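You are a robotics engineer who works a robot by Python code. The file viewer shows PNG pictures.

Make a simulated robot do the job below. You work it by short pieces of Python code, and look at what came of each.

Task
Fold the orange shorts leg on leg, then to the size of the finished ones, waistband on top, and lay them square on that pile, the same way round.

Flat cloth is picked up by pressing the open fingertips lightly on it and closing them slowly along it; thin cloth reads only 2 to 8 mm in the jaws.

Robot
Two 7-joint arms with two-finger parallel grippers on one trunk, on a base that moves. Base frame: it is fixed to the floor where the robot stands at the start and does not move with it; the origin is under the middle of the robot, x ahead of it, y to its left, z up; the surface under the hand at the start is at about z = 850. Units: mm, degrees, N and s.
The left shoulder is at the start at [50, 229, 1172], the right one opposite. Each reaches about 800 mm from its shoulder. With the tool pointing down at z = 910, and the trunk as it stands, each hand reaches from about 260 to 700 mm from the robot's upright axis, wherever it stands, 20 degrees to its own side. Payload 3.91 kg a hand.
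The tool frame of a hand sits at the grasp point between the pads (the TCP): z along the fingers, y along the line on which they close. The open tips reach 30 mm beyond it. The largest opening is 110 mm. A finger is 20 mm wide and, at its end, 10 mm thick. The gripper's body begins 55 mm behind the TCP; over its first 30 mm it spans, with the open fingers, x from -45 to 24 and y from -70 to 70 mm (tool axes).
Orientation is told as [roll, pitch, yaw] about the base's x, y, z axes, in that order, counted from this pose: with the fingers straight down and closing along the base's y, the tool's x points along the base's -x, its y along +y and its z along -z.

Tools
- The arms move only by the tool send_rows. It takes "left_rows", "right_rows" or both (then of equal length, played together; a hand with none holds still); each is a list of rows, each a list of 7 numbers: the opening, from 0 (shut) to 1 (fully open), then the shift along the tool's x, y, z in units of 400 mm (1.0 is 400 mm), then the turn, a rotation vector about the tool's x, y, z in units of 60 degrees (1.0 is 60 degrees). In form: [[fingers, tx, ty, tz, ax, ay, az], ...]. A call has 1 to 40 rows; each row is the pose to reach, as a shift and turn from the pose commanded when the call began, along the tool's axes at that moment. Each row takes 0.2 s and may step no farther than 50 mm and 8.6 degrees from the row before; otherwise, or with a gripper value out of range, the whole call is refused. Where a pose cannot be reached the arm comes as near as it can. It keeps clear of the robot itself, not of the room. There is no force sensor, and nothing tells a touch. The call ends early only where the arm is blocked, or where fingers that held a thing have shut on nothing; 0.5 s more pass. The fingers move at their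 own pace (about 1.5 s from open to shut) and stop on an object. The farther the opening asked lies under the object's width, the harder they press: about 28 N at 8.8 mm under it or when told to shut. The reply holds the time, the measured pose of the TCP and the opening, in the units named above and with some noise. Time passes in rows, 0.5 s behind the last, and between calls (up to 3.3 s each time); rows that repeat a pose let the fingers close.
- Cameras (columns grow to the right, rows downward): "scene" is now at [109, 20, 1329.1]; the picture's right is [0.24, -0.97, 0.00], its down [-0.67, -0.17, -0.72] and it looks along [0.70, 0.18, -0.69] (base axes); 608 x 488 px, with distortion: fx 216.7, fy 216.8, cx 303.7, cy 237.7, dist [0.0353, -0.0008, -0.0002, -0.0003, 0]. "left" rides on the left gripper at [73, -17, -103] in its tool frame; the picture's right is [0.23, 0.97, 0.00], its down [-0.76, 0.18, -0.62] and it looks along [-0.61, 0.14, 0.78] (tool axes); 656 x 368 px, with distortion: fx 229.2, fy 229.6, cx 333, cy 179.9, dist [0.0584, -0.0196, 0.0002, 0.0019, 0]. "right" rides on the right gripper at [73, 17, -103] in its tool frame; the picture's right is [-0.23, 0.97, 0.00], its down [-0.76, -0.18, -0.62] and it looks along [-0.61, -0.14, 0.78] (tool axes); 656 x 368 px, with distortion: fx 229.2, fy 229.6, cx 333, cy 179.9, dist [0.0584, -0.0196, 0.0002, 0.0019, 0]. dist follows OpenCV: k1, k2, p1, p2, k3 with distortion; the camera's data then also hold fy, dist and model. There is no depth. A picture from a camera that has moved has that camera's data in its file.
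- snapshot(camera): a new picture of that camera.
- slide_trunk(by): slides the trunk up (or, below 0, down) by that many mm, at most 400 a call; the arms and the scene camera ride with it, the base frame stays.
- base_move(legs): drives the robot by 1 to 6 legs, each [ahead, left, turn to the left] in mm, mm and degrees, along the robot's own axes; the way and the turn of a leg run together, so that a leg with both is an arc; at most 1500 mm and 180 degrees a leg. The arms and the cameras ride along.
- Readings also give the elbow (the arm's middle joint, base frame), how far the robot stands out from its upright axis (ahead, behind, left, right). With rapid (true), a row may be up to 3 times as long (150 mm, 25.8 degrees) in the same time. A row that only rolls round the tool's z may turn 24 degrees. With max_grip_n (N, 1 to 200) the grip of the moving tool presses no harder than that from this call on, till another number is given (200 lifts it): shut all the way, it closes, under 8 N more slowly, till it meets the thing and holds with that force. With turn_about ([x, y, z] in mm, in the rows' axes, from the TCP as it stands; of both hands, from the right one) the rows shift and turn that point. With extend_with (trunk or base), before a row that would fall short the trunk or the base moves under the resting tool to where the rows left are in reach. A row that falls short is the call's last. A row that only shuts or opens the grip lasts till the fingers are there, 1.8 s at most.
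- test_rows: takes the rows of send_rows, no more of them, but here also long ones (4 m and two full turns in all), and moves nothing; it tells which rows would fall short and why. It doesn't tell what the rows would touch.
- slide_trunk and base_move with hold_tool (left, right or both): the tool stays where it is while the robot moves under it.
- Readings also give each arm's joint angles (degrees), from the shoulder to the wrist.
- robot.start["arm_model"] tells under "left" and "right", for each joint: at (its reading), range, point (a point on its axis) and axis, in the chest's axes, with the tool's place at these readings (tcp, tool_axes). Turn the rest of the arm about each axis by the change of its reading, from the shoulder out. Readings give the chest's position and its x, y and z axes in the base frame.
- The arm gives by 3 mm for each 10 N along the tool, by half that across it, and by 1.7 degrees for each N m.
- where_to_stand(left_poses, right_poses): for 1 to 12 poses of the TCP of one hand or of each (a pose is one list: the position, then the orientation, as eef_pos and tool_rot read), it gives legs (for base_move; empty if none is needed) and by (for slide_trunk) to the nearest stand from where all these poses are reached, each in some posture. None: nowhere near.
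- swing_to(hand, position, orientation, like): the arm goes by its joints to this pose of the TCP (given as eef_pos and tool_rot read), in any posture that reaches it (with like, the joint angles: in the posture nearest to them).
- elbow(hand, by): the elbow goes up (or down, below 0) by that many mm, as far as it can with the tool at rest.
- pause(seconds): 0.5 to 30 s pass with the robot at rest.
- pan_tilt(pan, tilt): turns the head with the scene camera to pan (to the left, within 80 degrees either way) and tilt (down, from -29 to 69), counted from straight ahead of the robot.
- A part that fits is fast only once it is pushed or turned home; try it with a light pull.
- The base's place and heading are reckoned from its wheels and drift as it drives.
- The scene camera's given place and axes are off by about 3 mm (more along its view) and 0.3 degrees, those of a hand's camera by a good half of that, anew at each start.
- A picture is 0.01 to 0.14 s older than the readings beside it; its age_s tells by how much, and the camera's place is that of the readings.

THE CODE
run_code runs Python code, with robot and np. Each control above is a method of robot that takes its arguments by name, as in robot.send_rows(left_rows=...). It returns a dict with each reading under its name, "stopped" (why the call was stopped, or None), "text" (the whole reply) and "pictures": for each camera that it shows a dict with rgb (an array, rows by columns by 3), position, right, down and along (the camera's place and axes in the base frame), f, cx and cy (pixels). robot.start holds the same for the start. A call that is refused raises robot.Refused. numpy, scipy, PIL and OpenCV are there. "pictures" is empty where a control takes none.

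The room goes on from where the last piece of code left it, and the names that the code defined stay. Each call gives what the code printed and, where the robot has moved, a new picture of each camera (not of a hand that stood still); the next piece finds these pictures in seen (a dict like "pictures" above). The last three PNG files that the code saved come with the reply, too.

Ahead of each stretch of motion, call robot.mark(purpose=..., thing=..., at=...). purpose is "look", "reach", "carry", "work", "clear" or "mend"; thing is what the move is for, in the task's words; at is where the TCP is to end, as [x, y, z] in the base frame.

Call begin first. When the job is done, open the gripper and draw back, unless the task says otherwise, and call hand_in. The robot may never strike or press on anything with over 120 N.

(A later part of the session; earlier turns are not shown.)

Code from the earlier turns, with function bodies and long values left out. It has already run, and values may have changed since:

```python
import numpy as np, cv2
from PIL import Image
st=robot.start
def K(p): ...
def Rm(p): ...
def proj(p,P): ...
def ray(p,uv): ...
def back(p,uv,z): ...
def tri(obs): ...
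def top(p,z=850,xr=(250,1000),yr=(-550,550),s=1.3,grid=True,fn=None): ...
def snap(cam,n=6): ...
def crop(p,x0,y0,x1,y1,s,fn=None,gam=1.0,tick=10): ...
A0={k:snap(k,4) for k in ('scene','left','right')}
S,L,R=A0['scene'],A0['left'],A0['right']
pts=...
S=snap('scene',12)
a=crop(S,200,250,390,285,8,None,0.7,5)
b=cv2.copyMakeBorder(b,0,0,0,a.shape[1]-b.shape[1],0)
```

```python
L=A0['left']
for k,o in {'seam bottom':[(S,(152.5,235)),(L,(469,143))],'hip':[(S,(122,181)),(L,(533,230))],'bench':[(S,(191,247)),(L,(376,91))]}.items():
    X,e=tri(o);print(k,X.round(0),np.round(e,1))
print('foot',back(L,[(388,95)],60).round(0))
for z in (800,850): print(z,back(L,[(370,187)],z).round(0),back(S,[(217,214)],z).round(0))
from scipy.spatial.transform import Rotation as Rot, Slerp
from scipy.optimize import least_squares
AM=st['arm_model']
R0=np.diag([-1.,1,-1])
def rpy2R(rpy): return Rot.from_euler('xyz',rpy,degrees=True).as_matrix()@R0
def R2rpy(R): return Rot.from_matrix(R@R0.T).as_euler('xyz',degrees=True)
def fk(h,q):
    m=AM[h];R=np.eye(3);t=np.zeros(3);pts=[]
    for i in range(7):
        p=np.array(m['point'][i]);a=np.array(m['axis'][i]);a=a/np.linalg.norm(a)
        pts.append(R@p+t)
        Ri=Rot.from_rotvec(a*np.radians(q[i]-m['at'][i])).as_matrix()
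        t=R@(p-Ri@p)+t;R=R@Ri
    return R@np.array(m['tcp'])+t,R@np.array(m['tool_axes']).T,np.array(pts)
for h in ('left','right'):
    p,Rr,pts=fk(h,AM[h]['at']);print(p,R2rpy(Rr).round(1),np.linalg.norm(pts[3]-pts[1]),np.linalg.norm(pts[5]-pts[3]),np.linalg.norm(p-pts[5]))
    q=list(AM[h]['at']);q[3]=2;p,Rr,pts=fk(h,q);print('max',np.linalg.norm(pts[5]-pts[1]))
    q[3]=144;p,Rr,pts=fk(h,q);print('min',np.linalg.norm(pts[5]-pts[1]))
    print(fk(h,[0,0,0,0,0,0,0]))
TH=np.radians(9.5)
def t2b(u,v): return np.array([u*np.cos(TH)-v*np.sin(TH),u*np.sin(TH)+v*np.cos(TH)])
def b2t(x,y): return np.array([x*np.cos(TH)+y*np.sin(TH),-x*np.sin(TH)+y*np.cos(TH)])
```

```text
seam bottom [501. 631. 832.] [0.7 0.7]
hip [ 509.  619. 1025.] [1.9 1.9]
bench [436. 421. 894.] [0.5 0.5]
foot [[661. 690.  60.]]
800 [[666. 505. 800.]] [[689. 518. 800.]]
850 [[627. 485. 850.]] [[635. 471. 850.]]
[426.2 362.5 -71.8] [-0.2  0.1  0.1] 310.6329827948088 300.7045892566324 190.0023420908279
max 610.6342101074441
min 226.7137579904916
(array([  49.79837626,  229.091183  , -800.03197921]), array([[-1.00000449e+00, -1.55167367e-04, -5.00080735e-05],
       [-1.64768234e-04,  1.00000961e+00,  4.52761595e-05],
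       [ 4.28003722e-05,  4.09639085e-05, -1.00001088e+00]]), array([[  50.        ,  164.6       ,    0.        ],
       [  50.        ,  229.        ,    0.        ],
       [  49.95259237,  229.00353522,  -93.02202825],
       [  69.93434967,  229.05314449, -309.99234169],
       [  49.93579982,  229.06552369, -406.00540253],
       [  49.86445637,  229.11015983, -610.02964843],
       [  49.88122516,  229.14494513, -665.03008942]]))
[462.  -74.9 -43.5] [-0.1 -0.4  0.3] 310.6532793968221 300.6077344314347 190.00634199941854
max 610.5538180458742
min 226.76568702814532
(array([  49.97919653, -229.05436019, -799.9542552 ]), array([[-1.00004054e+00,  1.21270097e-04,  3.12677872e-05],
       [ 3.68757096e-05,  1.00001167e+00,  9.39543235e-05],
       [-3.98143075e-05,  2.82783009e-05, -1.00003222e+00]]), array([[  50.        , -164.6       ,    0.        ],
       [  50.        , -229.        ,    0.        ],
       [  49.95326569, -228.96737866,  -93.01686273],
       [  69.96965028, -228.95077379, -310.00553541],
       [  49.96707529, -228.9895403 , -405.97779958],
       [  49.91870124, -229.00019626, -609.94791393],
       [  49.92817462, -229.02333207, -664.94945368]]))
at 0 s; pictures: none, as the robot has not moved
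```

```python
def ortho(R):
    U,_,V=np.linalg.svd(R);return U@V
cmd={h:[np.array(st[h+'_eef_pos'],float),rpy2R(st[h+'_tool_rot']),1.0] for h in ('left','right')}
def mkrows(h,poses,c=None):
    p0,R0_,_=c or cmd[h];rows=[]
    for p,R,g in poses:
        rows.append([float(g)]+list(R0_.T@(np.asarray(p)-p0)/400)+list(np.degrees(Rot.from_matrix(R0_.T@R).as_rotvec())/60))
    return [[float(x) for x in r] for r in rows]
def Rz(a): return Rot.from_euler('z',a,degrees=True).as_matrix()
def Rx(a): return Rot.from_euler('x',a,degrees=True).as_matrix()
def Ry(a): return Rot.from_euler('y',a,degrees=True).as_matrix()
def ori(yaw=0,fwd=0,side=0):
    # table-frame orientation: yaw, fingers leaning forward (fwd>0: wrist toward robot), side>0: wrist to the left
    return Rx(-side)@Ry(-fwd)@Rz(yaw)@R0
def virt(stand,P,R):
    u0,v0,hd=stand;M=Rz(-hd)
    return M@(np.array(P,float)-[u0,v0,0]),M@R
def foldpath(far_tilt=(0,0),near_tilt=(0,0),n=8,side=(0,0)):
    F=[];N=[]
    for s in np.linspace(0,1,n+1):
        hh=np.sin(np.pi*s)**0.9 if 0<s<1 else 0
        F.append(([770,-45+220*s,886+20*s+75*hh],ori(0,far_tilt[0]+(far_tilt[1]-far_tilt[0])*s,side[0]*s)))
        N.append(([510,-120+370*s,886+20*s+135*hh],ori(0,near_tilt[0]+(near_tilt[1]-near_tilt[0])*s,side[1]*s)))
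    return F,N
def test(stand,Lp,Rp):
    lr=mkrows('left',[(*virt(stand,*p),0.5) for p in Lp]);rr=mkrows('right',[(*virt(stand,*p),0.5) for p in Rp])
    return robot.test_rows(left_rows=lr,right_rows=rr)
for stand in [(160,0,-10),(160,0,0),(160,20,-20)]:
    F,N=foldpath((20,20),(10,20))
    F=[(np.add(F[0][0],[0,0,100]),F[0][1])]+F;N=[(np.add(N[0][0],[0,0,100]),N[0][1])]+N
    r=test(stand,F,N);print('B',stand,r['text'])
for stand in [(160,0,10),(160,-60,10),(160,0,25)]:
    F,N=foldpath((25,30),(10,10))
    F=[(np.add(F[0][0],[0,0,100]),F[0][1])]*2+F;N=[([510,150,1000],N[0][1]),(np.add(N[0][0],[0,50,50]),N[0][1])]+N
    r=test(stand,N,F);print('A',stand,r['text'])
print(r.keys())
```

```text
B (160, 0, -10) left hand would fall short: row 1, 2, 3, 4, 5, 6, 7, 8 (row 1: joint 1, 2 at its end (1 is at the shoulder); short by 137.0 mm and 9.0 degrees; another posture of the arm reaches the last pose; with extend_with the robot looks for a place from which the rows are in reach)
right hand would fall short: row 9, 10 (row 9: joint 2 at its end (1 is at the shoulder); short by 60.0 mm and 2.0 degrees; no clear posture reaches the last pose from here; it does with the base 0.0 mm ahead and 100.0 to the left; it does with the tool turned by [28.0, 5.0, 10.0] degrees about the base axes; with extend_with the robot looks for a place from which the rows are in reach)
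B (160, 0, 0) left hand would fall short: row 1, 2, 3, 4, 5, 6, 7, 8, 9, 10 (row 1: joint 1, 2 at its end (1 is at the shoulder); short by 223.0 mm and 10.0 degrees; another posture of the arm reaches the last pose; with extend_with the robot looks for a place from which the rows are in reach)
right hand would fall short: row 10 (row 10: joint 2 at its end (1 is at the shoulder); short by 60.0 mm and 1.0 degrees; no clear posture reaches the last pose from here; it does with the base 71.0 mm ahead and 71.0 to the left; it does with the tool turned by [14.0, 0.0, 5.0] degrees about the base axes; with extend_with the robot looks for a place from which the rows are in reach)
B (160, 20, -20) left hand would fall short: row 1, 2, 3, 4, 5 (row 1: joint 1, 2 at its end (1 is at the shoulder); short by 67.0 mm and 7.0 degrees; another posture of the arm reaches the last pose; with extend_with the robot looks for a place from which the rows are in reach)
right hand would fall short: row 8, 9, 10 (row 8: joint 2 at its end (1 is at the shoulder); short by 35.0 mm and 1.0 degrees; no clear posture reaches the last pose from here; it does with the base 0.0 mm ahead and 200.0 to the left; with extend_with the robot looks for a place from which the rows are in reach)
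A (160, 0, 10) left hand would fall short: row 1, 2, 3, 4, 5, 6, 7, 8, 9 (row 1: joint 1, 2 at its end (1 is at the shoulder); short by 5.0 mm and 0.0 degrees; another posture of the arm reaches the last pose; with extend_with the robot looks for a place from which the rows are in reach)
A (160, -60, 10) left hand would fall short: row 2, 3, 4, 5, 6, 7 (row 2: joint 1, 2 at its end (1 is at the shoulder); short by 177.0 mm and 0.0 degrees; another posture of the arm reaches the last pose; with extend_with the robot looks for a place from which the rows are in reach)
right hand would fall short: row 11 (row 11: joint 2 at its end (1 is at the shoulder); short by 40.0 mm and 0.0 degrees; no clear posture reaches the last pose from here; it does with the base 100.0 mm ahead and 0.0 to the left; it does with the tool turned by [14.0, -24.0, 11.0] degrees about the base axes; with extend_with the robot looks for a place from which the rows are in reach)
A (160, 0, 25) left hand would fall short: row 1, 2, 3, 4, 5, 6, 7, 8, 9, 10, 11 (row 1: joint 1, 2 at its end (1 is at the shoulder); short by 103.0 mm and 7.0 degrees; another posture of the arm reaches the last pose; with extend_with the robot looks for a place from which the rows are in reach)
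dict_keys(['stopped', 'text', 'left hand would fall short', 'pictures'])
at 0 s; pictures: scene
```

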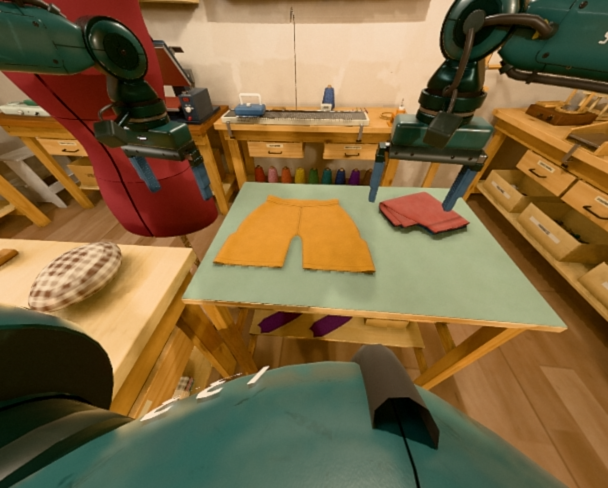

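```python
# fast FK in zero-pose form
def rotm(a,t):
    c,s=np.cos(t),np.sin(t);x,y,z=a;C=1-c
    return np.array([[c+x*x*C,x*y*C-z*s,x*z*C+y*s],[y*x*C+z*s,c+y*y*C,y*z*C-x*s],[z*x*C-y*s,z*y*C+x*s,c+z*z*C]])
AX={}
for h in AM:
    m=AM[h];R=np.eye(3);ax=[]
    for i in range(7):
        a=np.array(m['axis'][i]);a/=np.linalg.norm(a);ax.append(np.round(R@a));R=R@rotm(a,np.radians(-m['at'][i]))
    AX[h]=np.array(ax);print(h,AX[h].tolist())
LIM=np.array(AM['left']['range'])
def fk2(h,q):
    q=np.radians(q);a=AX[h];sh=np.array([50,229. if h=='left' else -229.,0])
    R3=rotm(a[0],q[0])@rotm(a[1],q[1])@rotm(a[2],q[2]);el=sh+R3@[20,0,-310]
    R4=R3@rotm(a[3],q[3]);wr=el+R4@[-20,0,-300]
    R7=R4@rotm(a[4],q[4])@rotm(a[5],q[5])@rotm(a[6],q[6])
    return wr+R7@[0,0,-190],R7@R0,sh,el,wr
print(fk2('left',AM['left']['at'])[0],fk2('right',AM['right']['at'])[0])
_q4=np.linspace(2,144,500)
_d=np.array([np.linalg.norm(np.array([20,0,-310])+rotm(AX['left'][3],np.radians(t))@[-20,0,-300]) for t in _q4]);_i=_d.argmax()
def wrap(a): return (a+180)%360-180
def ik(h,P,R,psis=np.arange(-180,180,6)):
    a=AX[h];sh=np.array([50,229. if h=='left' else -229.,0]);wr=P-R[:,2]*190;d=np.linalg.norm(wr-sh)
    if d>_d[_i] or d<_d[-1]: return []
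    q4=np.interp(d,_d[_i:][::-1],_q4[_i:][::-1]);e0=np.array([20,0,-310.]);w0=e0+rotm(a[3],np.radians(q4))@[-20,0,-300]
    n0=w0/np.linalg.norm(w0);m0=e0-n0*(e0@n0);m0/=np.linalg.norm(m0);B0=np.c_[n0,m0,np.cross(n0,m0)]
    n=(wr-sh)/d;up=np.array([0,0,1.])-n*n[2];up/=np.linalg.norm(up);out=np.cross(up,n)*(1 if h=='left' else -1);res=[]
    for ps in psis:
        m=np.cos(np.radians(ps))*up+np.sin(np.radians(ps))*out
        R3=np.c_[n,m,np.cross(n,m)]@B0.T
        e=Rot.from_matrix(R3).as_euler('YXZ',degrees=True);q=[e[0]*a[0][1],e[1]*a[1][0],e[2]*a[2][2]]
        R4=R3@rotm(a[3],np.radians(q4));W=R4.T@R@R0.T
        e=Rot.from_matrix(W).as_euler('ZYZ' if a[5][1] else 'ZXZ',degrees=True)
        for sg in (1,-1):
            ee=e if sg==1 else np.array([e[0]+180,-e[1],e[2]+180])
            qq=np.array(q+[q4,wrap(ee[0])*a[4][2],ee[1]*a[5].sum(),wrap(ee[2])*a[6][2]])
            mg=np.minimum(qq-LIM[:,0],LIM[:,1]-qq).min()
            if mg>0: res.append((ps,qq,mg,sh+R3@e0))
    return res
import warnings;warnings.filterwarnings('ignore')
r=ik('right',np.array(AM['right']['tcp']),ortho(np.array(AM['right']['tool_axes']).T))
for x in r: print(x[0],x[1].round(0),round(x[2]),x[3].round(0),fk2('right',x[1])[0].round(0))
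```

```text
left [[0.0, -1.0, 0.0], [1.0, 0.0, -0.0], [0.0, -0.0, 1.0], [0.0, -1.0, -0.0], [0.0, 0.0, 1.0], [0.0, -1.0, 0.0], [0.0, -0.0, 1.0]]
right [[0.0, -1.0, 0.0], [-1.0, 0.0, 0.0], [0.0, 0.0, -1.0], [-0.0, -1.0, -0.0], [0.0, 0.0, -1.0], [-0.0, -1.0, -0.0], [0.0, 0.0, -1.0]]
[426.25089031 362.57785433 -71.77499023] [462.02067131 -74.86354585 -43.54376184]
24 [ 146.    5. -144.   89.  155.  -66.   39.] 3 [ 236. -246.  249.] [462. -75. -43.]
24 [ 146.    5. -144.   89.  -25.   66. -141.] 3 [ 236. -246.  249.] [462. -75. -43.]
30 [ 144.    9. -140.   89.  149.  -68.   43.] 7 [ 245. -262.  240.] [462. -75. -43.]
30 [ 144.    9. -140.   89.  -31.   68. -137.] 7 [ 245. -262.  240.] [462. -75. -43.]
36 [ 141.   12. -135.   89.  143.  -71.   47.] 12 [ 255. -278.  229.] [462. -75. -43.]
36 [ 141.   12. -135.   89.  -37.   71. -133.] 12 [ 255. -278.  229.] [462. -75. -43.]
42 [ 138.   14. -130.   89.  138.  -74.   50.] 17 [ 264. -291.  216.] [462. -75. -43.]
42 [ 138.   14. -130.   89.  -42.   74. -130.] 17 [ 264. -291.  216.] [462. -75. -43.]
48 [ 134.   17. -125.   89.  133.  -77.   53.] 22 [ 274. -303.  202.] [462. -75. -43.]
48 [ 134.   17. -125.   89.  -47.   77. -127.] 22 [ 274. -303.  202.] [462. -75. -43.]
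54 [ 131.   19. -119.   89.  128.  -80.   56.] 28 [ 283. -314.  187.] [462. -75. -43.]
54 [ 131.   19. -119.   89.  -52.   80. -124.] 28 [ 283. -314.  187.] [462. -75. -43.]
60 [ 127.   21. -113.   89.  124.  -83.   59.] 32 [ 292. -323.  170.] [462. -75. -43.]
60 [ 127.   21. -113.   89.  -56.   83. -121.] 32 [ 292. -323.  170.] [462. -75. -43.]
66 [ 122.   22. -108.   89.  119.  -87.   61.] 28 [ 301. -330.  152.] [462. -75. -43.]
66 [ 122.   22. -108.   89.  -61.   87. -119.] 28 [ 301. -330.  152.] [462. -75. -43.]
72 [ 118.   23. -102.   89.  115.  -91.   63.] 24 [ 310. -334.  134.] [462. -75. -43.]
72 [ 118.   23. -102.   89.  -65.   91. -117.] 24 [ 310. -334.  134.] [462. -75. -43.]
78 [114.  24. -95.  89. 111. -95.  65.] 20 [ 318. -337.  115.] [462. -75. -43.]
78 [ 114.   24.  -95.   89.  -69.   95. -115.] 20 [ 318. -337.  115.] [462. -75. -43.]
84 [109.  24. -89.  89. 107. -99.  66.] 16 [ 325. -338.   95.] [462. -75. -43.]
84 [ 109.   24.  -89.   89.  -73.   99. -114.] 16 [ 325. -338.   95.] [462. -75. -43.]
90 [ 105.   24.  -83.   89.  103. -103.   67.] 12 [ 331. -337.   75.] [462. -75. -43.]
90 [ 105.   24.  -83.   89.  -77.  103. -113.] 12 [ 331. -337.   75.] [462. -75. -43.]
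96 [ 100.   23.  -77.   89.   99. -107.   68.] 8 [ 337. -333.   56.] [462. -75. -43.]
96 [ 100.   23.  -77.   89.  -81.  107. -112.] 8 [ 337. -333.   56.] [462. -75. -43.]
102 [  96.   22.  -71.   89.   95. -111.   69.] 4 [ 342. -328.   36.] [462. -75. -43.]
102 [  96.   22.  -71.   89.  -85.  111. -111.] 4 [ 342. -328.   36.] [462. -75. -43.]
at 0 s; pictures: none, as the robot has not moved
```

```python
def segd(p1,q1,p2,q2):
    d1=q1-p1;d2=q2-p2;r=p1-p2;a=d1@d1;e=d2@d2;f=d2@r;c=d1@r;b=d1@d2;den=a*e-b*b
    s=np.clip((b*f-c*e)/den,0,1) if den>1e-6 else 0
    t=(b*s+f)/e
    if t<0: t=0;s=np.clip(-c/a,0,1)
    elif t>1: t=1;s=np.clip((b-c)/a,0,1)
    return np.linalg.norm(p1+d1*s-p2-d2*t)
def caps(h,q):
    P,R,sh,el,wr=fk2(h,q);sy=-1 if h=='left' else 1
    return [(sh,el,58),(el,wr,50),(wr,P+R@[0,0,-90],48),(P+R@[-10,-45,-72],P+R@[-10,45,-72],36),(P+R@[30,0,-103],P+R@[73,17*sy,-103],28),(P+R@[0,0,-50],P+R@[0,0,20],20)]
def clear(ql,qr):
    return min(segd(a,b,c,d)-r-s for a,b,r in caps('left',ql) for c,d,s in caps('right',qr))
def sols(h,stand,zc,P,R,psis=np.arange(0,150,15)):
    p,r=virt(stand,P,R);s=ik(h,p-[0,0,zc],r,psis)
    o={}
    for x in s: o[x[0]]=x
    return list(o.values())
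def rate(stand,zc,Lp,Rp):
    out=[]
    for l,r in zip(Lp,Rp):
        a=[x for x in sols('left',stand,zc,*l) if x[2]>4];b=[x for x in sols('right',stand,zc,*r) if x[2]>4]
        if not a or not b: out.append((-999 if not a else -998,None));continue
        a=[x for x in a if 30<=x[0]<=90] or a;b=[x for x in b if 30<=x[0]<=90] or b
        out.append(max([(round(clear(x[1],y[1])),(int(x[0]),int(y[0]))) for x in a[::2] for y in b[::2]]))
    return out
import itertools,time
t0=time.time()
for opt in 'AB':
  res=[]
  for u0,v0,hd,zc in itertools.product([150],[-100,-40,20],[0,10,20,35] if opt=='A' else [0,-10,-20,-35],[1172,1260]):
    for ft,nt in [((25,35),(0,0)),((35,45),(20,20)),((20,20),(-15,-15)),((35,35),(0,0))]:
        F,N=foldpath(ft,nt,4)
        o=rate((u0,v0,hd),zc,*((N,F) if opt=='A' else (F,N)))
        res.append((min(x[0] for x in o),(u0,v0,hd,zc),ft,nt,o))
  res.sort(key=lambda x:-x[0])
  for x in res[:12]: print(opt,x)
print(time.time()-t0)
```

```text
A (63, (150, -100, 35, 1260), (35, 45), (20, 20), [(102, (120, 60)), (78, (75, 60)), (67, (90, 75)), (63, (75, 75)), (71, (75, 75))])
A (60, (150, -40, 20, 1260), (35, 45), (20, 20), [(98, (135, 45)), (74, (75, 45)), (61, (90, 45)), (60, (75, 75)), (71, (90, 75))])
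A (58, (150, -40, 20, 1172), (35, 45), (20, 20), [(82, (135, 45)), (70, (90, 45)), (58, (90, 75)), (60, (90, 75)), (71, (90, 75))])
A (55, (150, 20, 10, 1260), (35, 45), (20, 20), [(82, (120, 45)), (66, (75, 45)), (55, (90, 45)), (57, (75, 45)), (71, (90, 75))])
A (-998, (150, -100, 0, 1172), (25, 35), (0, 0), [(-5, (90, 45)), (8, (90, 75)), (-998, None), (-998, None), (-998, None)])
A (-998, (150, -100, 0, 1172), (35, 45), (20, 20), [(45, (90, 75)), (32, (90, 60)), (-998, None), (-998, None), (-998, None)])
A (-998, (150, -100, 0, 1172), (20, 20), (-15, -15), [(-34, (90, 45)), (-998, None), (-998, None), (-998, None), (-998, None)])
A (-998, (150, -100, 0, 1172), (35, 35), (0, 0), [(-13, (90, 75)), (5, (90, 90)), (-998, None), (-998, None), (-998, None)])
A (-998, (150, -100, 0, 1260), (25, 35), (0, 0), [(-15, (75, 60)), (-998, None), (-998, None), (-998, None), (-998, None)])
A (-998, (150, -100, 0, 1260), (35, 45), (20, 20), [(36, (75, 45)), (31, (75, 75)), (-998, None), (-998, None), (-998, None)])
A (-998, (150, -100, 0, 1260), (20, 20), (-15, -15), [(-998, None), (-998, None), (-998, None), (-998, None), (-998, None)])
A (-998, (150, -100, 0, 1260), (35, 35), (0, 0), [(-18, (75, 45)), (-5, (75, 90)), (-998, None), (-998, None), (-998, None)])
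B (-998, (150, -100, 0, 1172), (25, 35), (0, 0), [(77, (75, 90)), (56, (75, 90)), (16, (75, 75)), (-998, None), (-998, None)])
B (-998, (150, -100, 0, 1172), (35, 45), (20, 20), [(95, (75, 90)), (61, (45, 90)), (32, (45, 90)), (-998, None), (-998, None)])
B (-998, (150, -100, 0, 1172), (20, 20), (-15, -15), [(58, (75, 75)), (33, (75, 90)), (3, (75, 90)), (-998, None), (-998, None)])
B (-998, (150, -100, 0, 1172), (35, 35), (0, 0), [(69, (75, 90)), (40, (75, 90)), (7, (75, 75)), (-998, None), (-998, None)])
B (-998, (150, -100, 0, 1260), (25, 35), (0, 0), [(77, (75, 75)), (55, (75, 90)), (20, (75, 90)), (-998, None), (-998, None)])
B (-998, (150, -100, 0, 1260), (35, 45), (20, 20), [(95, (75, 75)), (66, (45, 75)), (43, (45, 75)), (-998, None), (-998, None)])
B (-998, (150, -100, 0, 1260), (20, 20), (-15, -15), [(55, (75, 75)), (29, (75, 90)), (-3, (75, 75)), (-998, None), (-998, None)])
B (-998, (150, -100, 0, 1260), (35, 35), (0, 0), [(66, (75, 75)), (44, (75, 90)), (14, (75, 90)), (-998, None), (-998, None)])
B (-998, (150, -100, -10, 1172), (25, 35), (0, 0), [(77, (75, 90)), (65, (75, 75)), (-998, None), (-998, None), (-998, None)])
B (-998, (150, -100, -10, 1172), (35, 45), (20, 20), [(95, (75, 90)), (66, (60, 75)), (-998, None), (-998, None), (-998, None)])
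B (-998, (150, -100, -10, 1172), (20, 20), (-15, -15), [(62, (75, 90)), (41, (75, 75)), (-998, None), (-998, None), (-998, None)])
B (-998, (150, -100, -10, 1172), (35, 35), (0, 0), [(71, (75, 90)), (50, (60, 75)), (-998, None), (-998, None), (-998, None)])
5.847813844680786
at 0 s; pictures: none, as the robot has not moved
```

```python
last=st
def interp(keys,ts):
    # keys: list of (p,R,g); ts in [0,len-1]; piecewise linear / slerp
    out=[]
    for t in ts:
        i=min(int(t),len(keys)-2);f=t-i;a,b=keys[i],keys[i+1]
        R=a[1]@Rot.from_rotvec(f*Rot.from_matrix(a[1].T@b[1]).as_rotvec()).as_matrix()
        out.append((np.asarray(a[0],float)*(1-f)+np.asarray(b[0],float)*f,R,a[2]*(1-f)+b[2]*f))
    return out
def ease(n,k=0.6):
    s=np.arange(1,n+1)/n;return (1-k)*s+k*(0.5-0.5*np.cos(np.pi*s))
def line(h,p,R,g,n,k=0.6,start=None): return interp([tuple(start or cmd[h]),(p,R,g)],ease(n,k))
def steps(h,poses):
    pr=cmd[h];m=[0,0]
    for q in poses:
        m[0]=max(m[0],np.linalg.norm(np.asarray(q[0])-pr[0]));m[1]=max(m[1],np.degrees(Rot.from_matrix(pr[1].T@q[1]).magnitude()));pr=q
    return np.round(m,1)
def show(r):
    print('t',r['t'],'stopped',r['stopped'])
    for h in ('left','right'):
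        if h+'_eef_pos' in r:
            p=np.array(r[h+'_eef_pos']);print(h,p,'uv',b2t(*p[:2]).round(1),'err',(p-cmd[h][0]).round(1),'rot',r[h+'_tool_rot'],'w',r[h+'_width'],'q',r[h+'_joint angles'],'elb',r[h+'_elbow'])
    print('base',r.get('robot x, y, heading'),'chest',r.get('chest position'),'out',r.get('stands out'))
def sync(r,hs=('left','right')):
    for h in hs:
        if h+'_eef_pos' in r: cmd[h][0]=np.array(r[h+'_eef_pos'],float);cmd[h][1]=rpy2R(r[h+'_tool_rot'])
def args(left,right):
    kw={}
    if left: kw['left_rows']=mkrows('left',left)
    if right: kw['right_rows']=mkrows('right',right)
    return kw
def check(left=None,right=None):
    for h,p in (('left',left),('right',right)):
        if p: print(h,len(p),'max step',steps(h,p))
    r=robot.test_rows(**args(left,right));print(r['text']);return r
def go(left=None,right=None,**kw):
    global last
    r=robot.send_rows(**args(left,right),**kw);last=r
    for h,p in (('left',left),('right',right)):
        if p: cmd[h]=[np.array(p[-1][0],float),p[-1][1],p[-1][2]]
    show(r)
    if r['stopped']: print(r['text']);sync(r,[h for h,p in (('left',left),('right',right)) if p])
    return r
Rp=line('right',[480,-140,1120],ori(-90,0),0.75,13,0.4)
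Rp2=line('right',[590,-200,1090],ori(-179,42),0.5,15,0.4,start=Rp[-1])
r=check(right=Rp+Rp2);print(steps('right',Rp))
```

```text
right 28 max step [10.5  8.5]
every row is in reach
[6.4 8.5]
at 0 s; pictures: scene
```

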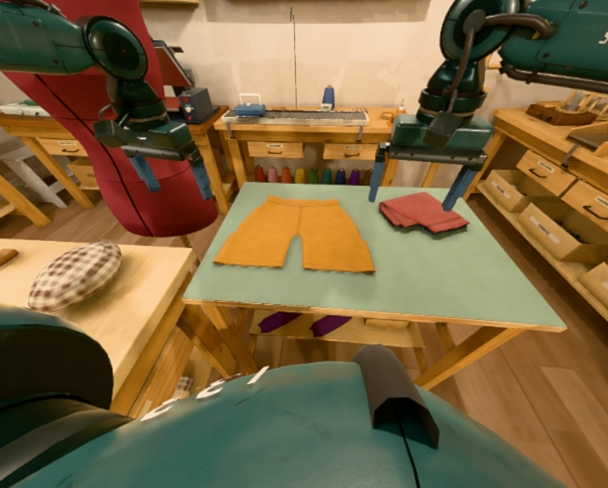

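```python
robot.mark(purpose='reach',thing='waist corner of the orange shorts',at=[590,-200,1090])
Rp=line('right',[475,-120,1122],ori(-105,0),0.75,14,0.25)
print(steps('right',Rp))
r=go(right=Rp)
R1=snap('right',4)
crop(R1,0,0,656,368,2,'a.png',0.7,20)
```

```text
[3.8 8.6]
t 3.2 stopped None
left [ 426.2  362.4 1100.5] uv [480.2 287.1] err [ 0.   0.  -0.1] rot [-0.2, 0.1, 0.1] w 109.9 q [-29.3, 123.2, 31.6, 101.5, 118.0, -82.6, 26.9] elb [151.9, 482.8, 1320.1]
right [ 474.8 -120.4 1121.8] uv [ 448.4 -197.1] err [-0.2 -0.4 -0.2] rot [-0.1, 0.0, -105.2] w 82.1 q [117.5, 29.5, -103.1, 89.8, -66.2, 91.2, -17.0] elb [300.0, -364.0, 1297.2]
base [-1.1, -1.0, -0.0] chest [0.0, -0.0, 1172.4] out [540.0, 300.0, 560.0, 430.0]
at 3 s; pictures: scene, right, a.png
```

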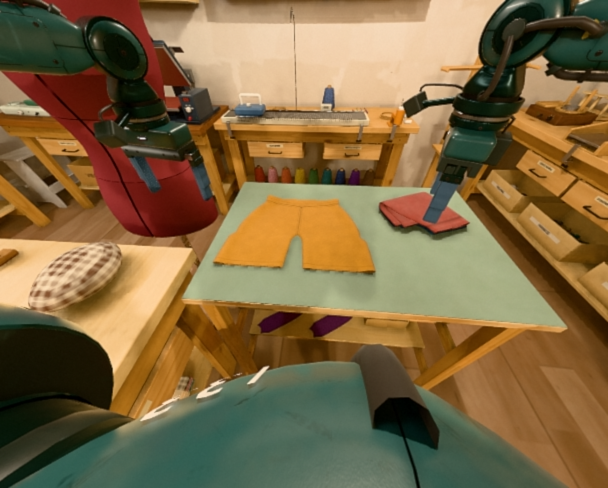

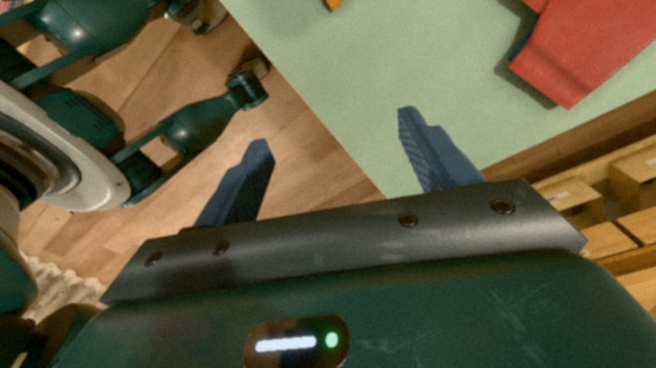

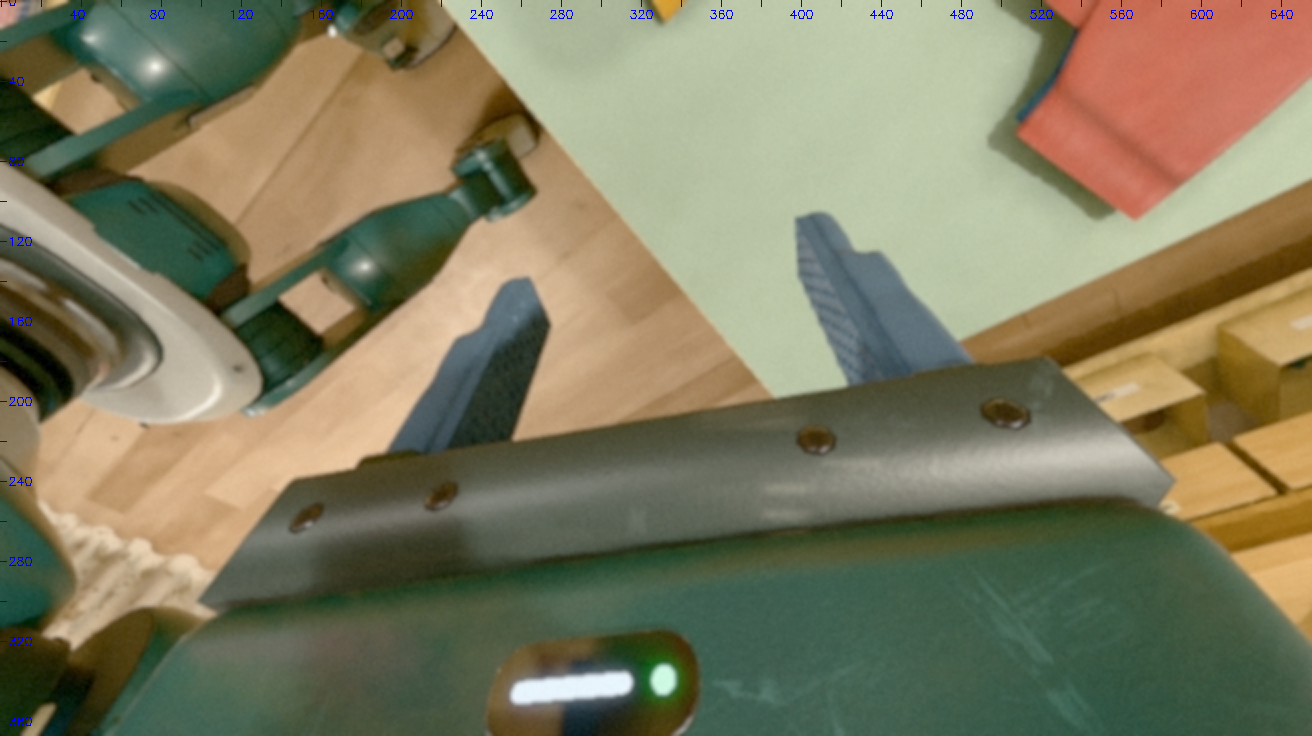

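```python
crop(R1,0,0,300,230,5,'a.png',0.6,10)
for n,uv,zs in [('Rwheel front',(265,62),(0,80,150)),('R ankle',(250,88),(100,200,300)),('R ankle out',(267,95),(100,200,300)),('Lwheel',(222,15),(0,80,150)),('hip front',(130,190),(700,800,900)),('hip front2',(60,128),(700,800,900)),('hip front3',(0,82),(700,800,900)),('knee',(180,128),(400,500,600)),('Lknee',(80,30),(400,500,600)),('box',(100,120),(500,600,700))]:
    print(n,[back(R1,[uv],z)[0].round(0).tolist() for z in zs])
print(tri([(R1,(332,11)),(A0['right'],(339,81))]))
print(tri([(R1,(509,65)),(A0['right'],(279.5,191))]),tri([(R1,(509,65)),(S,(434.7,233))]),tri([(R1,(567,109)),(S,(469,222))]))
print(R1['position'])
```

```text
Rwheel front [[101.0, -122.0, 0.0], [127.0, -117.0, 80.0], [151.0, -114.0, 150.0]]
R ankle [[1.0, -170.0, 100.0], [46.0, -160.0, 200.0], [92.0, -149.0, 300.0]]
R ankle out [[51.0, -232.0, 100.0], [92.0, -217.0, 200.0], [133.0, -201.0, 300.0]]
Lwheel [[54.0, 104.0, 0.0], [84.0, 94.0, 80.0], [110.0, 85.0, 150.0]]
hip front [[-235.0, -171.0, 700.0], [-93.0, -149.0, 800.0], [49.0, -127.0, 900.0]]
hip front2 [[-193.0, 31.0, 700.0], [-59.0, 15.0, 800.0], [75.0, -2.0, 900.0]]
hip front3 [[-192.0, 154.0, 700.0], [-59.0, 114.0, 800.0], [75.0, 75.0, 900.0]]
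knee [[-200.0, -130.0, 400.0], [-113.0, -121.0, 500.0], [-27.0, -111.0, 600.0]]
Lknee [[-194.0, 221.0, 400.0], [-109.0, 188.0, 500.0], [-24.0, 155.0, 600.0]]
box [[-316.0, 18.0, 500.0], [-202.0, 8.0, 600.0], [-88.0, -2.0, 700.0]]
(array([499.85103694, -71.09822402, 840.46089081]), [np.float64(1.3862729498805704), np.float64(1.3862729498805664)])
(array([ 696.31530122, -250.31441961,  848.1849379 ]), [np.float64(0.339126591160626), np.float64(0.33912659116054106)]) (array([ 685.6818392 , -244.41637427,  871.40133323]), [np.float64(5.190838291040005), np.float64(5.190838291040196)]) (array([ 754.28653983, -350.23924408,  878.78072267]), [np.float64(5.7430684088311565), np.float64(5.743068408831221)])
[ 511.   -53.9 1225.4]
at 3 s; pictures: a.png
```

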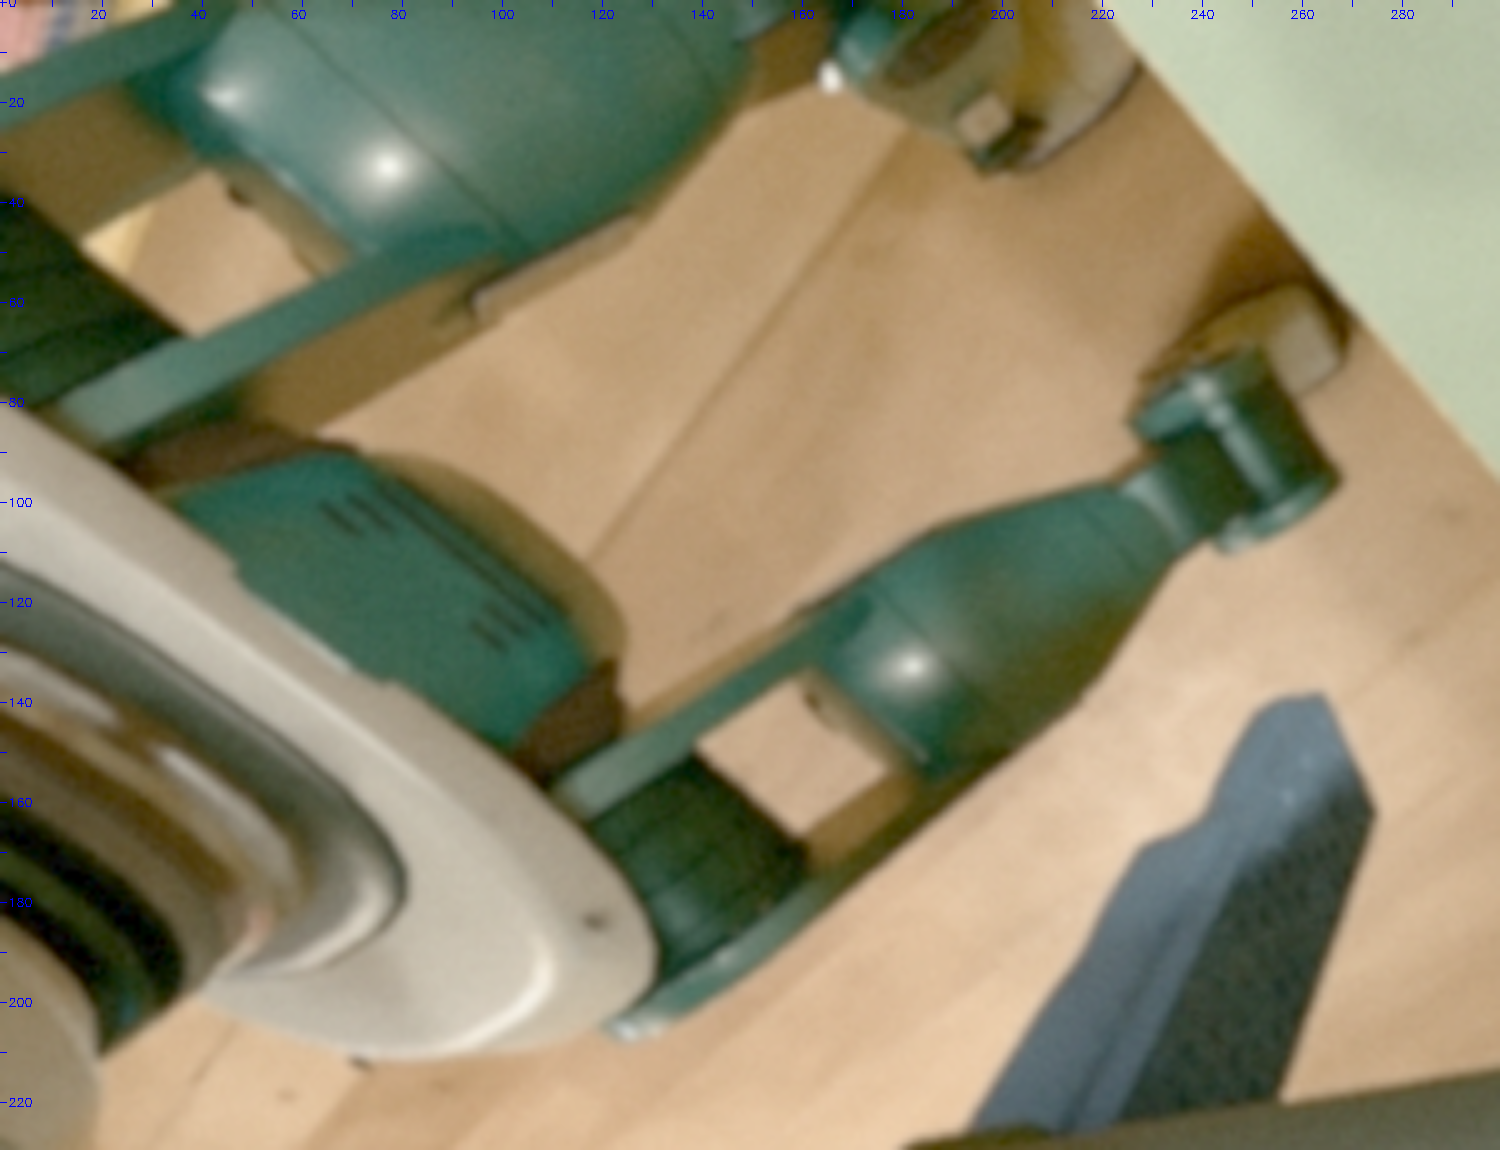

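```python
def ori(yaw=0,fwd=0,side=0): return Rx(-side)@Ry(-fwd)@Rz(yaw)@R0
def best(h,stand,zc,P,R):
    s=sols(h,stand,zc,P,R,np.arange(0,150,10))
    return round(max([x[2] for x in s])) if s else -1
res=[]
for u0,v0,hd,zc in itertools.product([170,200],[-40,10,60],[0,10,20,30],[1172,1230]):
    stand=(u0,v0,hd)
    f2={h:[best(h,stand,zc,P,ori(-90 if h=='left' else 90)) for P in ([790,130,886],[610,130,1050],[440,130,900])] for h in ('left','right')}
    for ft,nt in [((15,25),(0,0)),((25,30),(10,10)),((10,15),(10,10)),((25,35),(0,0))]:
        F,N=foldpath(ft,nt,4)
        o=rate(stand,zc,N,F)
        res.append((min(x[0] for x in o),(u0,v0,hd,zc),ft,nt,[x[0] for x in o],f2))
res.sort(key=lambda x:-x[0])
for x in res[:40]: print(x)
```

```text
(102, (170, -40, 20, 1230), (10, 15), (10, 10), [103, 110, 112, 107, 102], {'left': [-1, 33, 17], 'right': [-1, 32, 24]})
(102, (200, -40, 20, 1230), (10, 15), (10, 10), [106, 110, 112, 107, 102], {'left': [-1, 31, 18], 'right': [-1, 32, 24]})
(95, (200, 10, 10, 1230), (10, 15), (10, 10), [95, 98, 112, 107, 102], {'left': [-1, 21, 14], 'right': [-1, 30, 22]})
(86, (200, -40, 20, 1230), (25, 30), (10, 10), [96, 92, 89, 92, 86], {'left': [-1, 31, 18], 'right': [-1, 32, 24]})
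(84, (170, -40, 20, 1230), (25, 30), (10, 10), [91, 84, 84, 89, 86], {'left': [-1, 33, 17], 'right': [-1, 32, 24]})
(81, (200, 10, 10, 1230), (25, 30), (10, 10), [89, 81, 83, 89, 86], {'left': [-1, 21, 14], 'right': [-1, 30, 22]})
(80, (170, -40, 20, 1172), (25, 30), (10, 10), [82, 83, 80, 87, 86], {'left': [-1, 34, 11], 'right': [-1, 32, 25]})
(78, (170, -40, 20, 1172), (10, 15), (10, 10), [78, 110, 111, 107, 102], {'left': [-1, 34, 11], 'right': [-1, 32, 25]})
(78, (200, -40, 10, 1172), (25, 30), (10, 10), [82, 81, 78, 86, 86], {'left': [25, 27, 5], 'right': [-1, 20, 15]})
(78, (200, -40, 20, 1172), (25, 30), (10, 10), [78, 91, 87, 91, 86], {'left': [-1, 33, 13], 'right': [19, 33, 24]})
(77, (200, -40, 20, 1172), (15, 25), (0, 0), [84, 87, 91, 87, 77], {'left': [-1, 33, 13], 'right': [19, 33, 24]})
(77, (200, -40, 20, 1172), (10, 15), (10, 10), [77, 110, 112, 107, 102], {'left': [-1, 33, 13], 'right': [19, 33, 24]})
(77, (200, -40, 20, 1230), (15, 25), (0, 0), [91, 86, 91, 87, 77], {'left': [-1, 31, 18], 'right': [-1, 32, 24]})
(72, (200, 10, 10, 1172), (25, 30), (10, 10), [72, 80, 80, 88, 86], {'left': [17, 24, 9], 'right': [4, 29, 23]})
(70, (170, 10, 10, 1230), (25, 30), (10, 10), [75, 70, 75, 84, 86], {'left': [-1, 24, 19], 'right': [-1, 29, 21]})
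(70, (200, 10, 10, 1230), (15, 25), (0, 0), [76, 70, 84, 87, 77], {'left': [-1, 21, 14], 'right': [-1, 30, 22]})
(69, (170, 10, 10, 1172), (25, 30), (10, 10), [69, 69, 71, 82, 86], {'left': [-1, 26, 14], 'right': [-1, 28, 21]})
(69, (200, 10, 10, 1172), (15, 25), (0, 0), [69, 72, 84, 87, 77], {'left': [17, 24, 9], 'right': [4, 29, 23]})
(68, (200, 10, 10, 1172), (10, 15), (10, 10), [68, 96, 109, 107, 102], {'left': [17, 24, 9], 'right': [4, 29, 23]})
(65, (170, 10, 10, 1172), (10, 15), (10, 10), [65, 89, 95, 107, 102], {'left': [-1, 26, 14], 'right': [-1, 28, 21]})
(64, (200, -40, 20, 1172), (25, 35), (0, 0), [65, 65, 65, 64, 71], {'left': [-1, 33, 13], 'right': [19, 33, 24]})
(64, (200, -40, 20, 1230), (25, 35), (0, 0), [66, 65, 65, 64, 71], {'left': [-1, 31, 18], 'right': [-1, 32, 24]})
(64, (200, 60, 0, 1230), (25, 30), (10, 10), [70, 64, 72, 84, 86], {'left': [28, 12, 12], 'right': [-1, 26, 19]})
(56, (170, 10, 10, 1230), (15, 25), (0, 0), [61, 56, 74, 85, 77], {'left': [-1, 24, 19], 'right': [-1, 29, 21]})
(54, (170, 10, 10, 1172), (15, 25), (0, 0), [54, 59, 72, 85, 77], {'left': [-1, 26, 14], 'right': [-1, 28, 21]})
(54, (200, 10, 10, 1230), (25, 35), (0, 0), [57, 54, 61, 64, 71], {'left': [-1, 21, 14], 'right': [-1, 30, 22]})
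(52, (200, -40, 10, 1172), (25, 35), (0, 0), [52, 56, 59, 64, 71], {'left': [25, 27, 5], 'right': [-1, 20, 15]})
(51, (200, 10, 10, 1172), (25, 35), (0, 0), [51, 54, 61, 64, 71], {'left': [17, 24, 9], 'right': [4, 29, 23]})
(50, (170, 60, 0, 1230), (25, 30), (10, 10), [53, 50, 61, 77, 86], {'left': [-1, 17, 16], 'right': [-1, 15, 15]})
(48, (200, 60, 0, 1230), (15, 25), (0, 0), [55, 48, 71, 84, 77], {'left': [28, 12, 12], 'right': [-1, 26, 19]})
(47, (200, 60, 0, 1172), (15, 25), (0, 0), [47, 51, 67, 83, 77], {'left': [31, 15, 7], 'right': [-1, 26, 20]})
(46, (170, 60, 0, 1172), (25, 30), (10, 10), [46, 49, 57, 74, 86], {'left': [22, 20, 12], 'right': [-1, 17, 14]})
(44, (170, 10, 10, 1230), (25, 35), (0, 0), [45, 44, 55, 62, 71], {'left': [-1, 24, 19], 'right': [-1, 29, 21]})
(39, (170, 10, 10, 1172), (25, 35), (0, 0), [39, 45, 52, 62, 71], {'left': [-1, 26, 14], 'right': [-1, 28, 21]})
(37, (200, 60, 0, 1230), (25, 35), (0, 0), [38, 37, 53, 62, 71], {'left': [28, 12, 12], 'right': [-1, 26, 19]})
(33, (200, 60, 0, 1172), (25, 35), (0, 0), [33, 38, 50, 61, 71], {'left': [31, 15, 7], 'right': [-1, 26, 20]})
(30, (170, 60, 0, 1172), (15, 25), (0, 0), [30, 34, 54, 74, 77], {'left': [22, 20, 12], 'right': [-1, 17, 14]})
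(24, (170, 60, 0, 1230), (25, 35), (0, 0), [26, 24, 43, 56, 69], {'left': [-1, 17, 16], 'right': [-1, 15, 15]})
(19, (170, 60, 0, 1172), (25, 35), (0, 0), [19, 26, 42, 56, 70], {'left': [22, 20, 12], 'right': [-1, 17, 14]})
(-998, (170, -40, 0, 1172), (15, 25), (0, 0), [26, 36, 44, -998, -998], {'left': [38, 23, 3], 'right': [-1, 4, 7]})
at 3 s; pictures: none, as the robot has not moved
```

```python
Rp=line('right',[565,-205,1095],ori(-186,40),0.5,14,0.3)
print(steps('right',Rp))
r=go(right=Rp)
R2=snap('right',4)
crop(R2,0,0,656,260,2,'a.png',0.8,20)
top(R2,z=885,xr=(600,1000),yr=(-420,0),s=2.5,fn='b.png')
STAND=(207,-30,20)
P,Rr=virt(STAND,[510,-60,1010],ori(8,10))
print(P,R2rpy(Rr))
q0=np.array(AM['left']['at'])
for x in ik('left',P-[0,0,1172],Rr,np.arange(30,120,15)):
    path=np.array([fk2('left',q0+(x[1]-q0)*s)[0]+[0,0,1172] for s in np.linspace(0,1,7)])
    print(x[0],x[1].round(0),round(x[2]),path.round(0).tolist())
```

```text
[10.6  7.4]
t 6.4 stopped None
left [ 426.2  362.3 1100.7] uv [480.2 287. ] err [ 0.  -0.1  0.1] rot [-0.2, 0.1, 0.1] w 109.9 q [-29.2, 123.3, 31.7, 101.4, 118.1, -82.7, 26.9] elb [152.0, 482.0, 1319.2]
right [ 565.2 -205.6 1095. ] uv [ 523.5 -296.1] err [ 0.2 -0.6  0. ] rot [-5.1, 39.7, 171.9] w 54.8 q [118.7, 45.6, -114.2, 105.9, -108.3, 61.9, 72.9] elb [256.1, -438.1, 1275.0]
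base [-1.1, -1.0, -0.0] chest [0.1, -0.0, 1171.6] out [590.0, 300.0, 550.0, 510.0]
[ 274.4662598  -131.82288205 1010.        ] [ -1.40575472  -9.90169515 -11.87822143]
30 [ 139.  -18. -114.  106.  125.  -46.   91.] 5 [[426.0, 363.0, 1100.0], [407.0, 415.0, 1078.0], [443.0, 324.0, 1053.0], [464.0, 132.0, 1106.0], [379.0, -61.0, 1168.0], [261.0, -161.0, 1118.0], [274.0, -132.0, 1010.0]]
30 [ 139.  -18. -114.  106.  -55.   46.  -89.] 5 [[426.0, 363.0, 1100.0], [474.0, 494.0, 1093.0], [562.0, 451.0, 1093.0], [619.0, 223.0, 1209.0], [464.0, -72.0, 1327.0], [231.0, -219.0, 1203.0], [274.0, -132.0, 1010.0]]
45 [ 128.  -14. -108.  106.  112.  -57.   98.] 9 [[426.0, 363.0, 1100.0], [402.0, 423.0, 1071.0], [432.0, 344.0, 1029.0], [462.0, 165.0, 1059.0], [404.0, -26.0, 1119.0], [295.0, -139.0, 1100.0], [274.0, -132.0, 1010.0]]
45 [ 128.  -14. -108.  106.  -68.   57.  -82.] 9 [[426.0, 363.0, 1100.0], [480.0, 497.0, 1094.0], [561.0, 465.0, 1095.0], [614.0, 245.0, 1194.0], [472.0, -45.0, 1298.0], [248.0, -195.0, 1187.0], [274.0, -132.0, 1010.0]]
60 [ 116.  -11. -101.  106.  101.  -69.  102.] 12 [[426.0, 363.0, 1100.0], [397.0, 429.0, 1064.0], [417.0, 362.0, 1009.0], [451.0, 195.0, 1017.0], [417.0, 9.0, 1071.0], [320.0, -114.0, 1077.0], [274.0, -132.0, 1010.0]]
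60 [ 116.  -11. -101.  106.  -79.   69.  -78.] 12 [[426.0, 363.0, 1100.0], [486.0, 499.0, 1095.0], [561.0, 473.0, 1096.0], [606.0, 260.0, 1180.0], [472.0, -24.0, 1265.0], [262.0, -172.0, 1165.0], [274.0, -132.0, 1010.0]]
75 [104.  -9. -94. 106.  92. -81. 103.] 14 [[426.0, 363.0, 1100.0], [391.0, 434.0, 1058.0], [401.0, 377.0, 991.0], [435.0, 223.0, 980.0], [418.0, 42.0, 1025.0], [338.0, -90.0, 1049.0], [274.0, -132.0, 1010.0]]
75 [104.  -9. -94. 106. -88.  81. -77.] 14 [[426.0, 363.0, 1100.0], [492.0, 499.0, 1095.0], [561.0, 476.0, 1097.0], [595.0, 268.0, 1165.0], [466.0, -7.0, 1230.0], [272.0, -150.0, 1138.0], [274.0, -132.0, 1010.0]]
90 [ 92.  -9. -87. 106.  83. -93. 103.] 14 [[426.0, 363.0, 1100.0], [385.0, 438.0, 1052.0], [385.0, 391.0, 974.0], [415.0, 247.0, 946.0], [411.0, 72.0, 980.0], [348.0, -66.0, 1019.0], [274.0, -132.0, 1010.0]]
90 [ 92.  -9. -87. 106. -97.  93. -77.] 14 [[426.0, 363.0, 1100.0], [498.0, 498.0, 1094.0], [560.0, 477.0, 1096.0], [582.0, 271.0, 1148.0], [455.0, 6.0, 1193.0], [278.0, -131.0, 1107.0], [274.0, -132.0, 1010.0]]
105 [  80.  -11.  -80.  106.   74. -105.  100.] 10 [[426.0, 363.0, 1100.0], [379.0, 443.0, 1045.0], [368.0, 403.0, 958.0], [392.0, 268.0, 915.0], [397.0, 98.0, 939.0], [351.0, -46.0, 988.0], [274.0, -132.0, 1010.0]]
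105 [  80.  -11.  -80.  106. -106.  105.  -80.] 10 [[426.0, 363.0, 1100.0], [503.0, 497.0, 1092.0], [559.0, 475.0, 1092.0], [568.0, 270.0, 1129.0], [439.0, 14.0, 1153.0], [280.0, -116.0, 1074.0], [274.0, -132.0, 1010.0]]
at 6 s; pictures: scene, right, a.png, b.png
```

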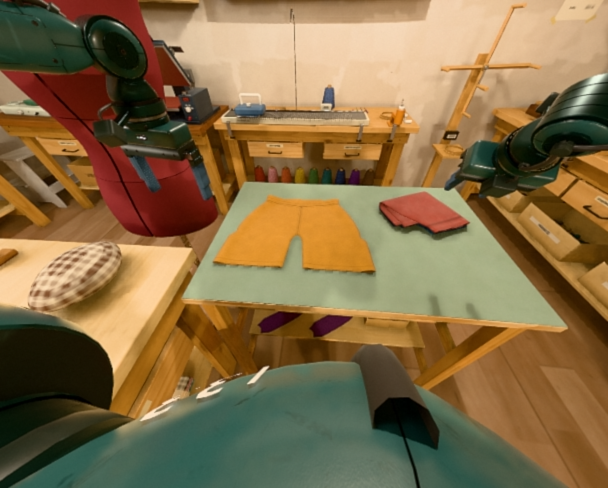

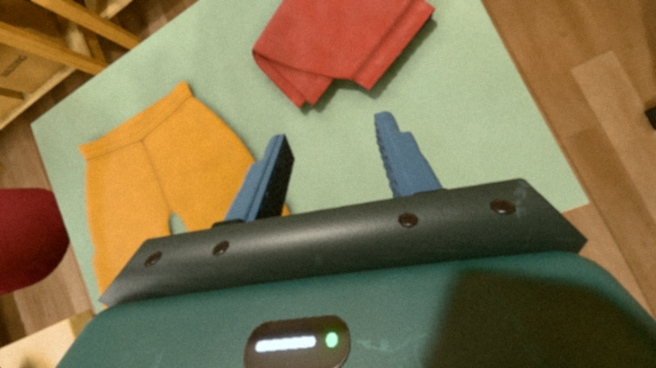

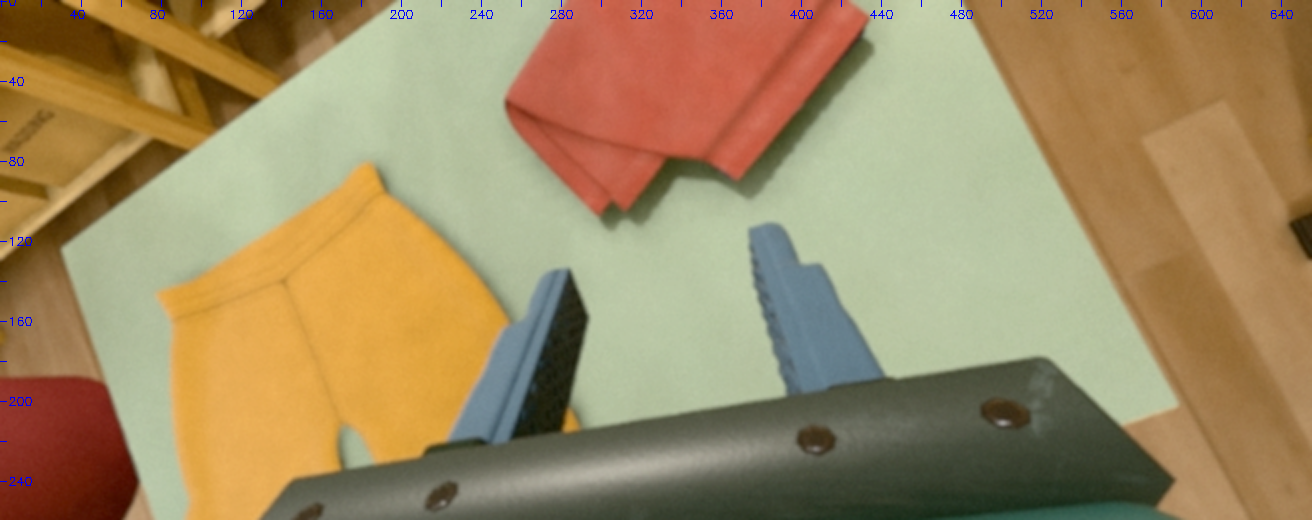

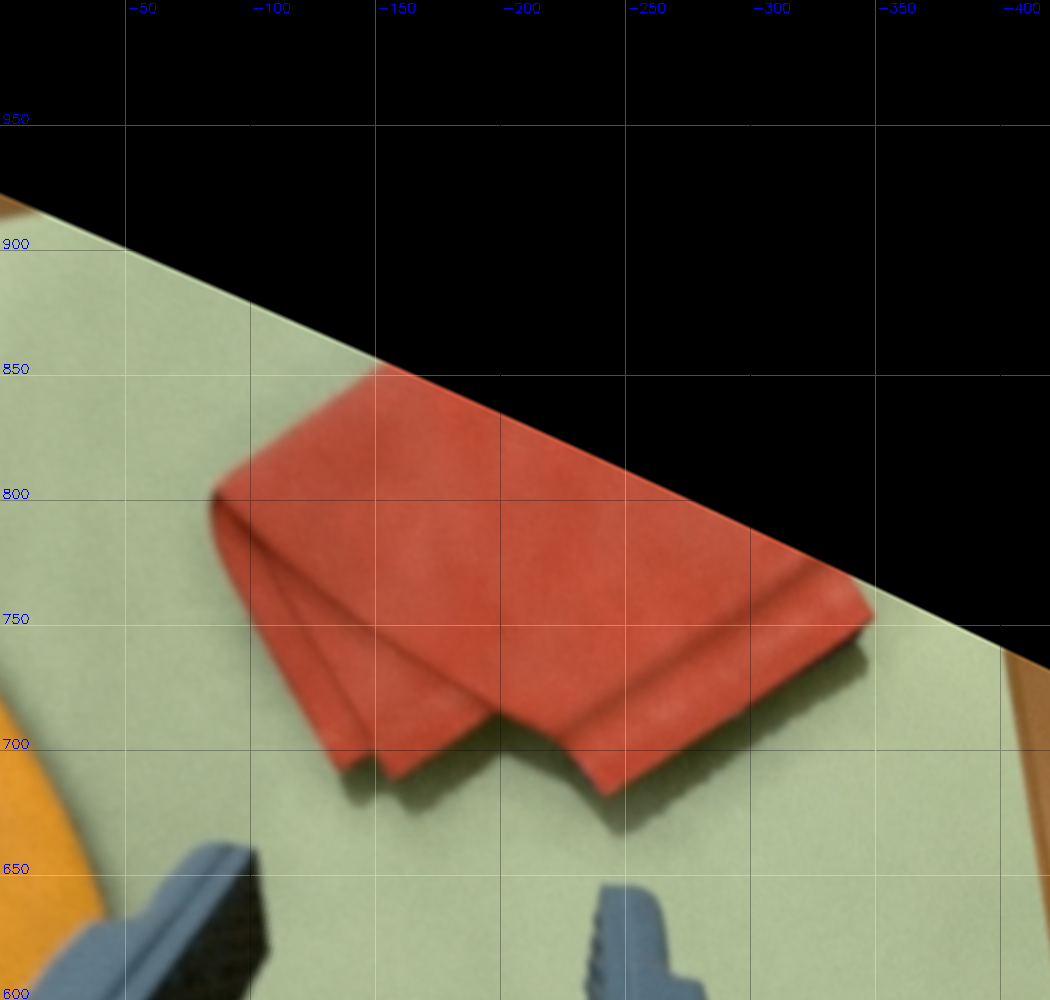

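```python
S1=snap('scene',8)
P,Rr=virt(STAND,[512,-90,1015],ori(8,10))
x=[x for x in ik('left',P-[0,0,1172],Rr,[55]) if x[1][5]<0][0]
print(P,x[1].round(0))
q0=np.array(last['left_joint angles']);qr=np.array(last['right_joint angles'])
for s in np.linspace(0,1,11):
    q=q0+(x[1]-q0)*s;p,Rq,sh,el,wr=fk2('left',q)
    dm=min(np.linalg.norm((a+(b-a)*t)[:2]-[640,650])-rr-180 for a,b,rr in caps('left',q) for t in (0,.5,1))
    print((p+[0,0,1172]).round(0),(el+[0,0,1172]).round(0),(wr+[0,0,1172]).round(0),'form',round(dm),'arm',round(clear(q,qr)))
goalL=(P,Rr,x[1])
```

```text
[ 266.08504074 -160.69770096 1015.        ] [ 120.  -17. -102.  100.  106.  -66.  100.]
[ 427.  362. 1101.] [ 152.  482. 1320.] [ 427.  363. 1291.] form 100 arm 342
[ 407.  419. 1090.] [  95.  520. 1272.] [ 388.  452. 1276.] form 84 arm 342
[ 401.  426. 1055.] [  70.  538. 1203.] [ 366.  497. 1228.] form 83 arm 342
[ 418.  383. 1022.] [  82.  535. 1129.] [ 377.  491. 1172.] form 77 arm 342
[ 447.  296. 1012.] [ 130.  512. 1072.] [ 414.  435. 1137.] form 82 arm 342
[ 465.  181. 1033.] [ 200.  471. 1047.] [ 454.  339. 1139.] form 133 arm 295
[ 451.   59. 1072.] [ 273.  414. 1060.] [ 470.  218. 1175.] form 198 arm 173
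[ 401.  -49. 1104.] [ 331.  345. 1108.] [ 445.   92. 1223.] form 196 arm 85
[ 333. -127. 1104.] [ 358.  271. 1178.] [ 380.  -19. 1254.] form 235 arm 41
[ 279. -164. 1068.] [ 348.  194. 1253.] [ 300. -103. 1247.] form 303 arm 76
[ 266. -161. 1015.] [ 304.  121. 1314.] [ 235. -149. 1202.] form 389 arm 73
at 6 s; pictures: none, as the robot has not moved
```

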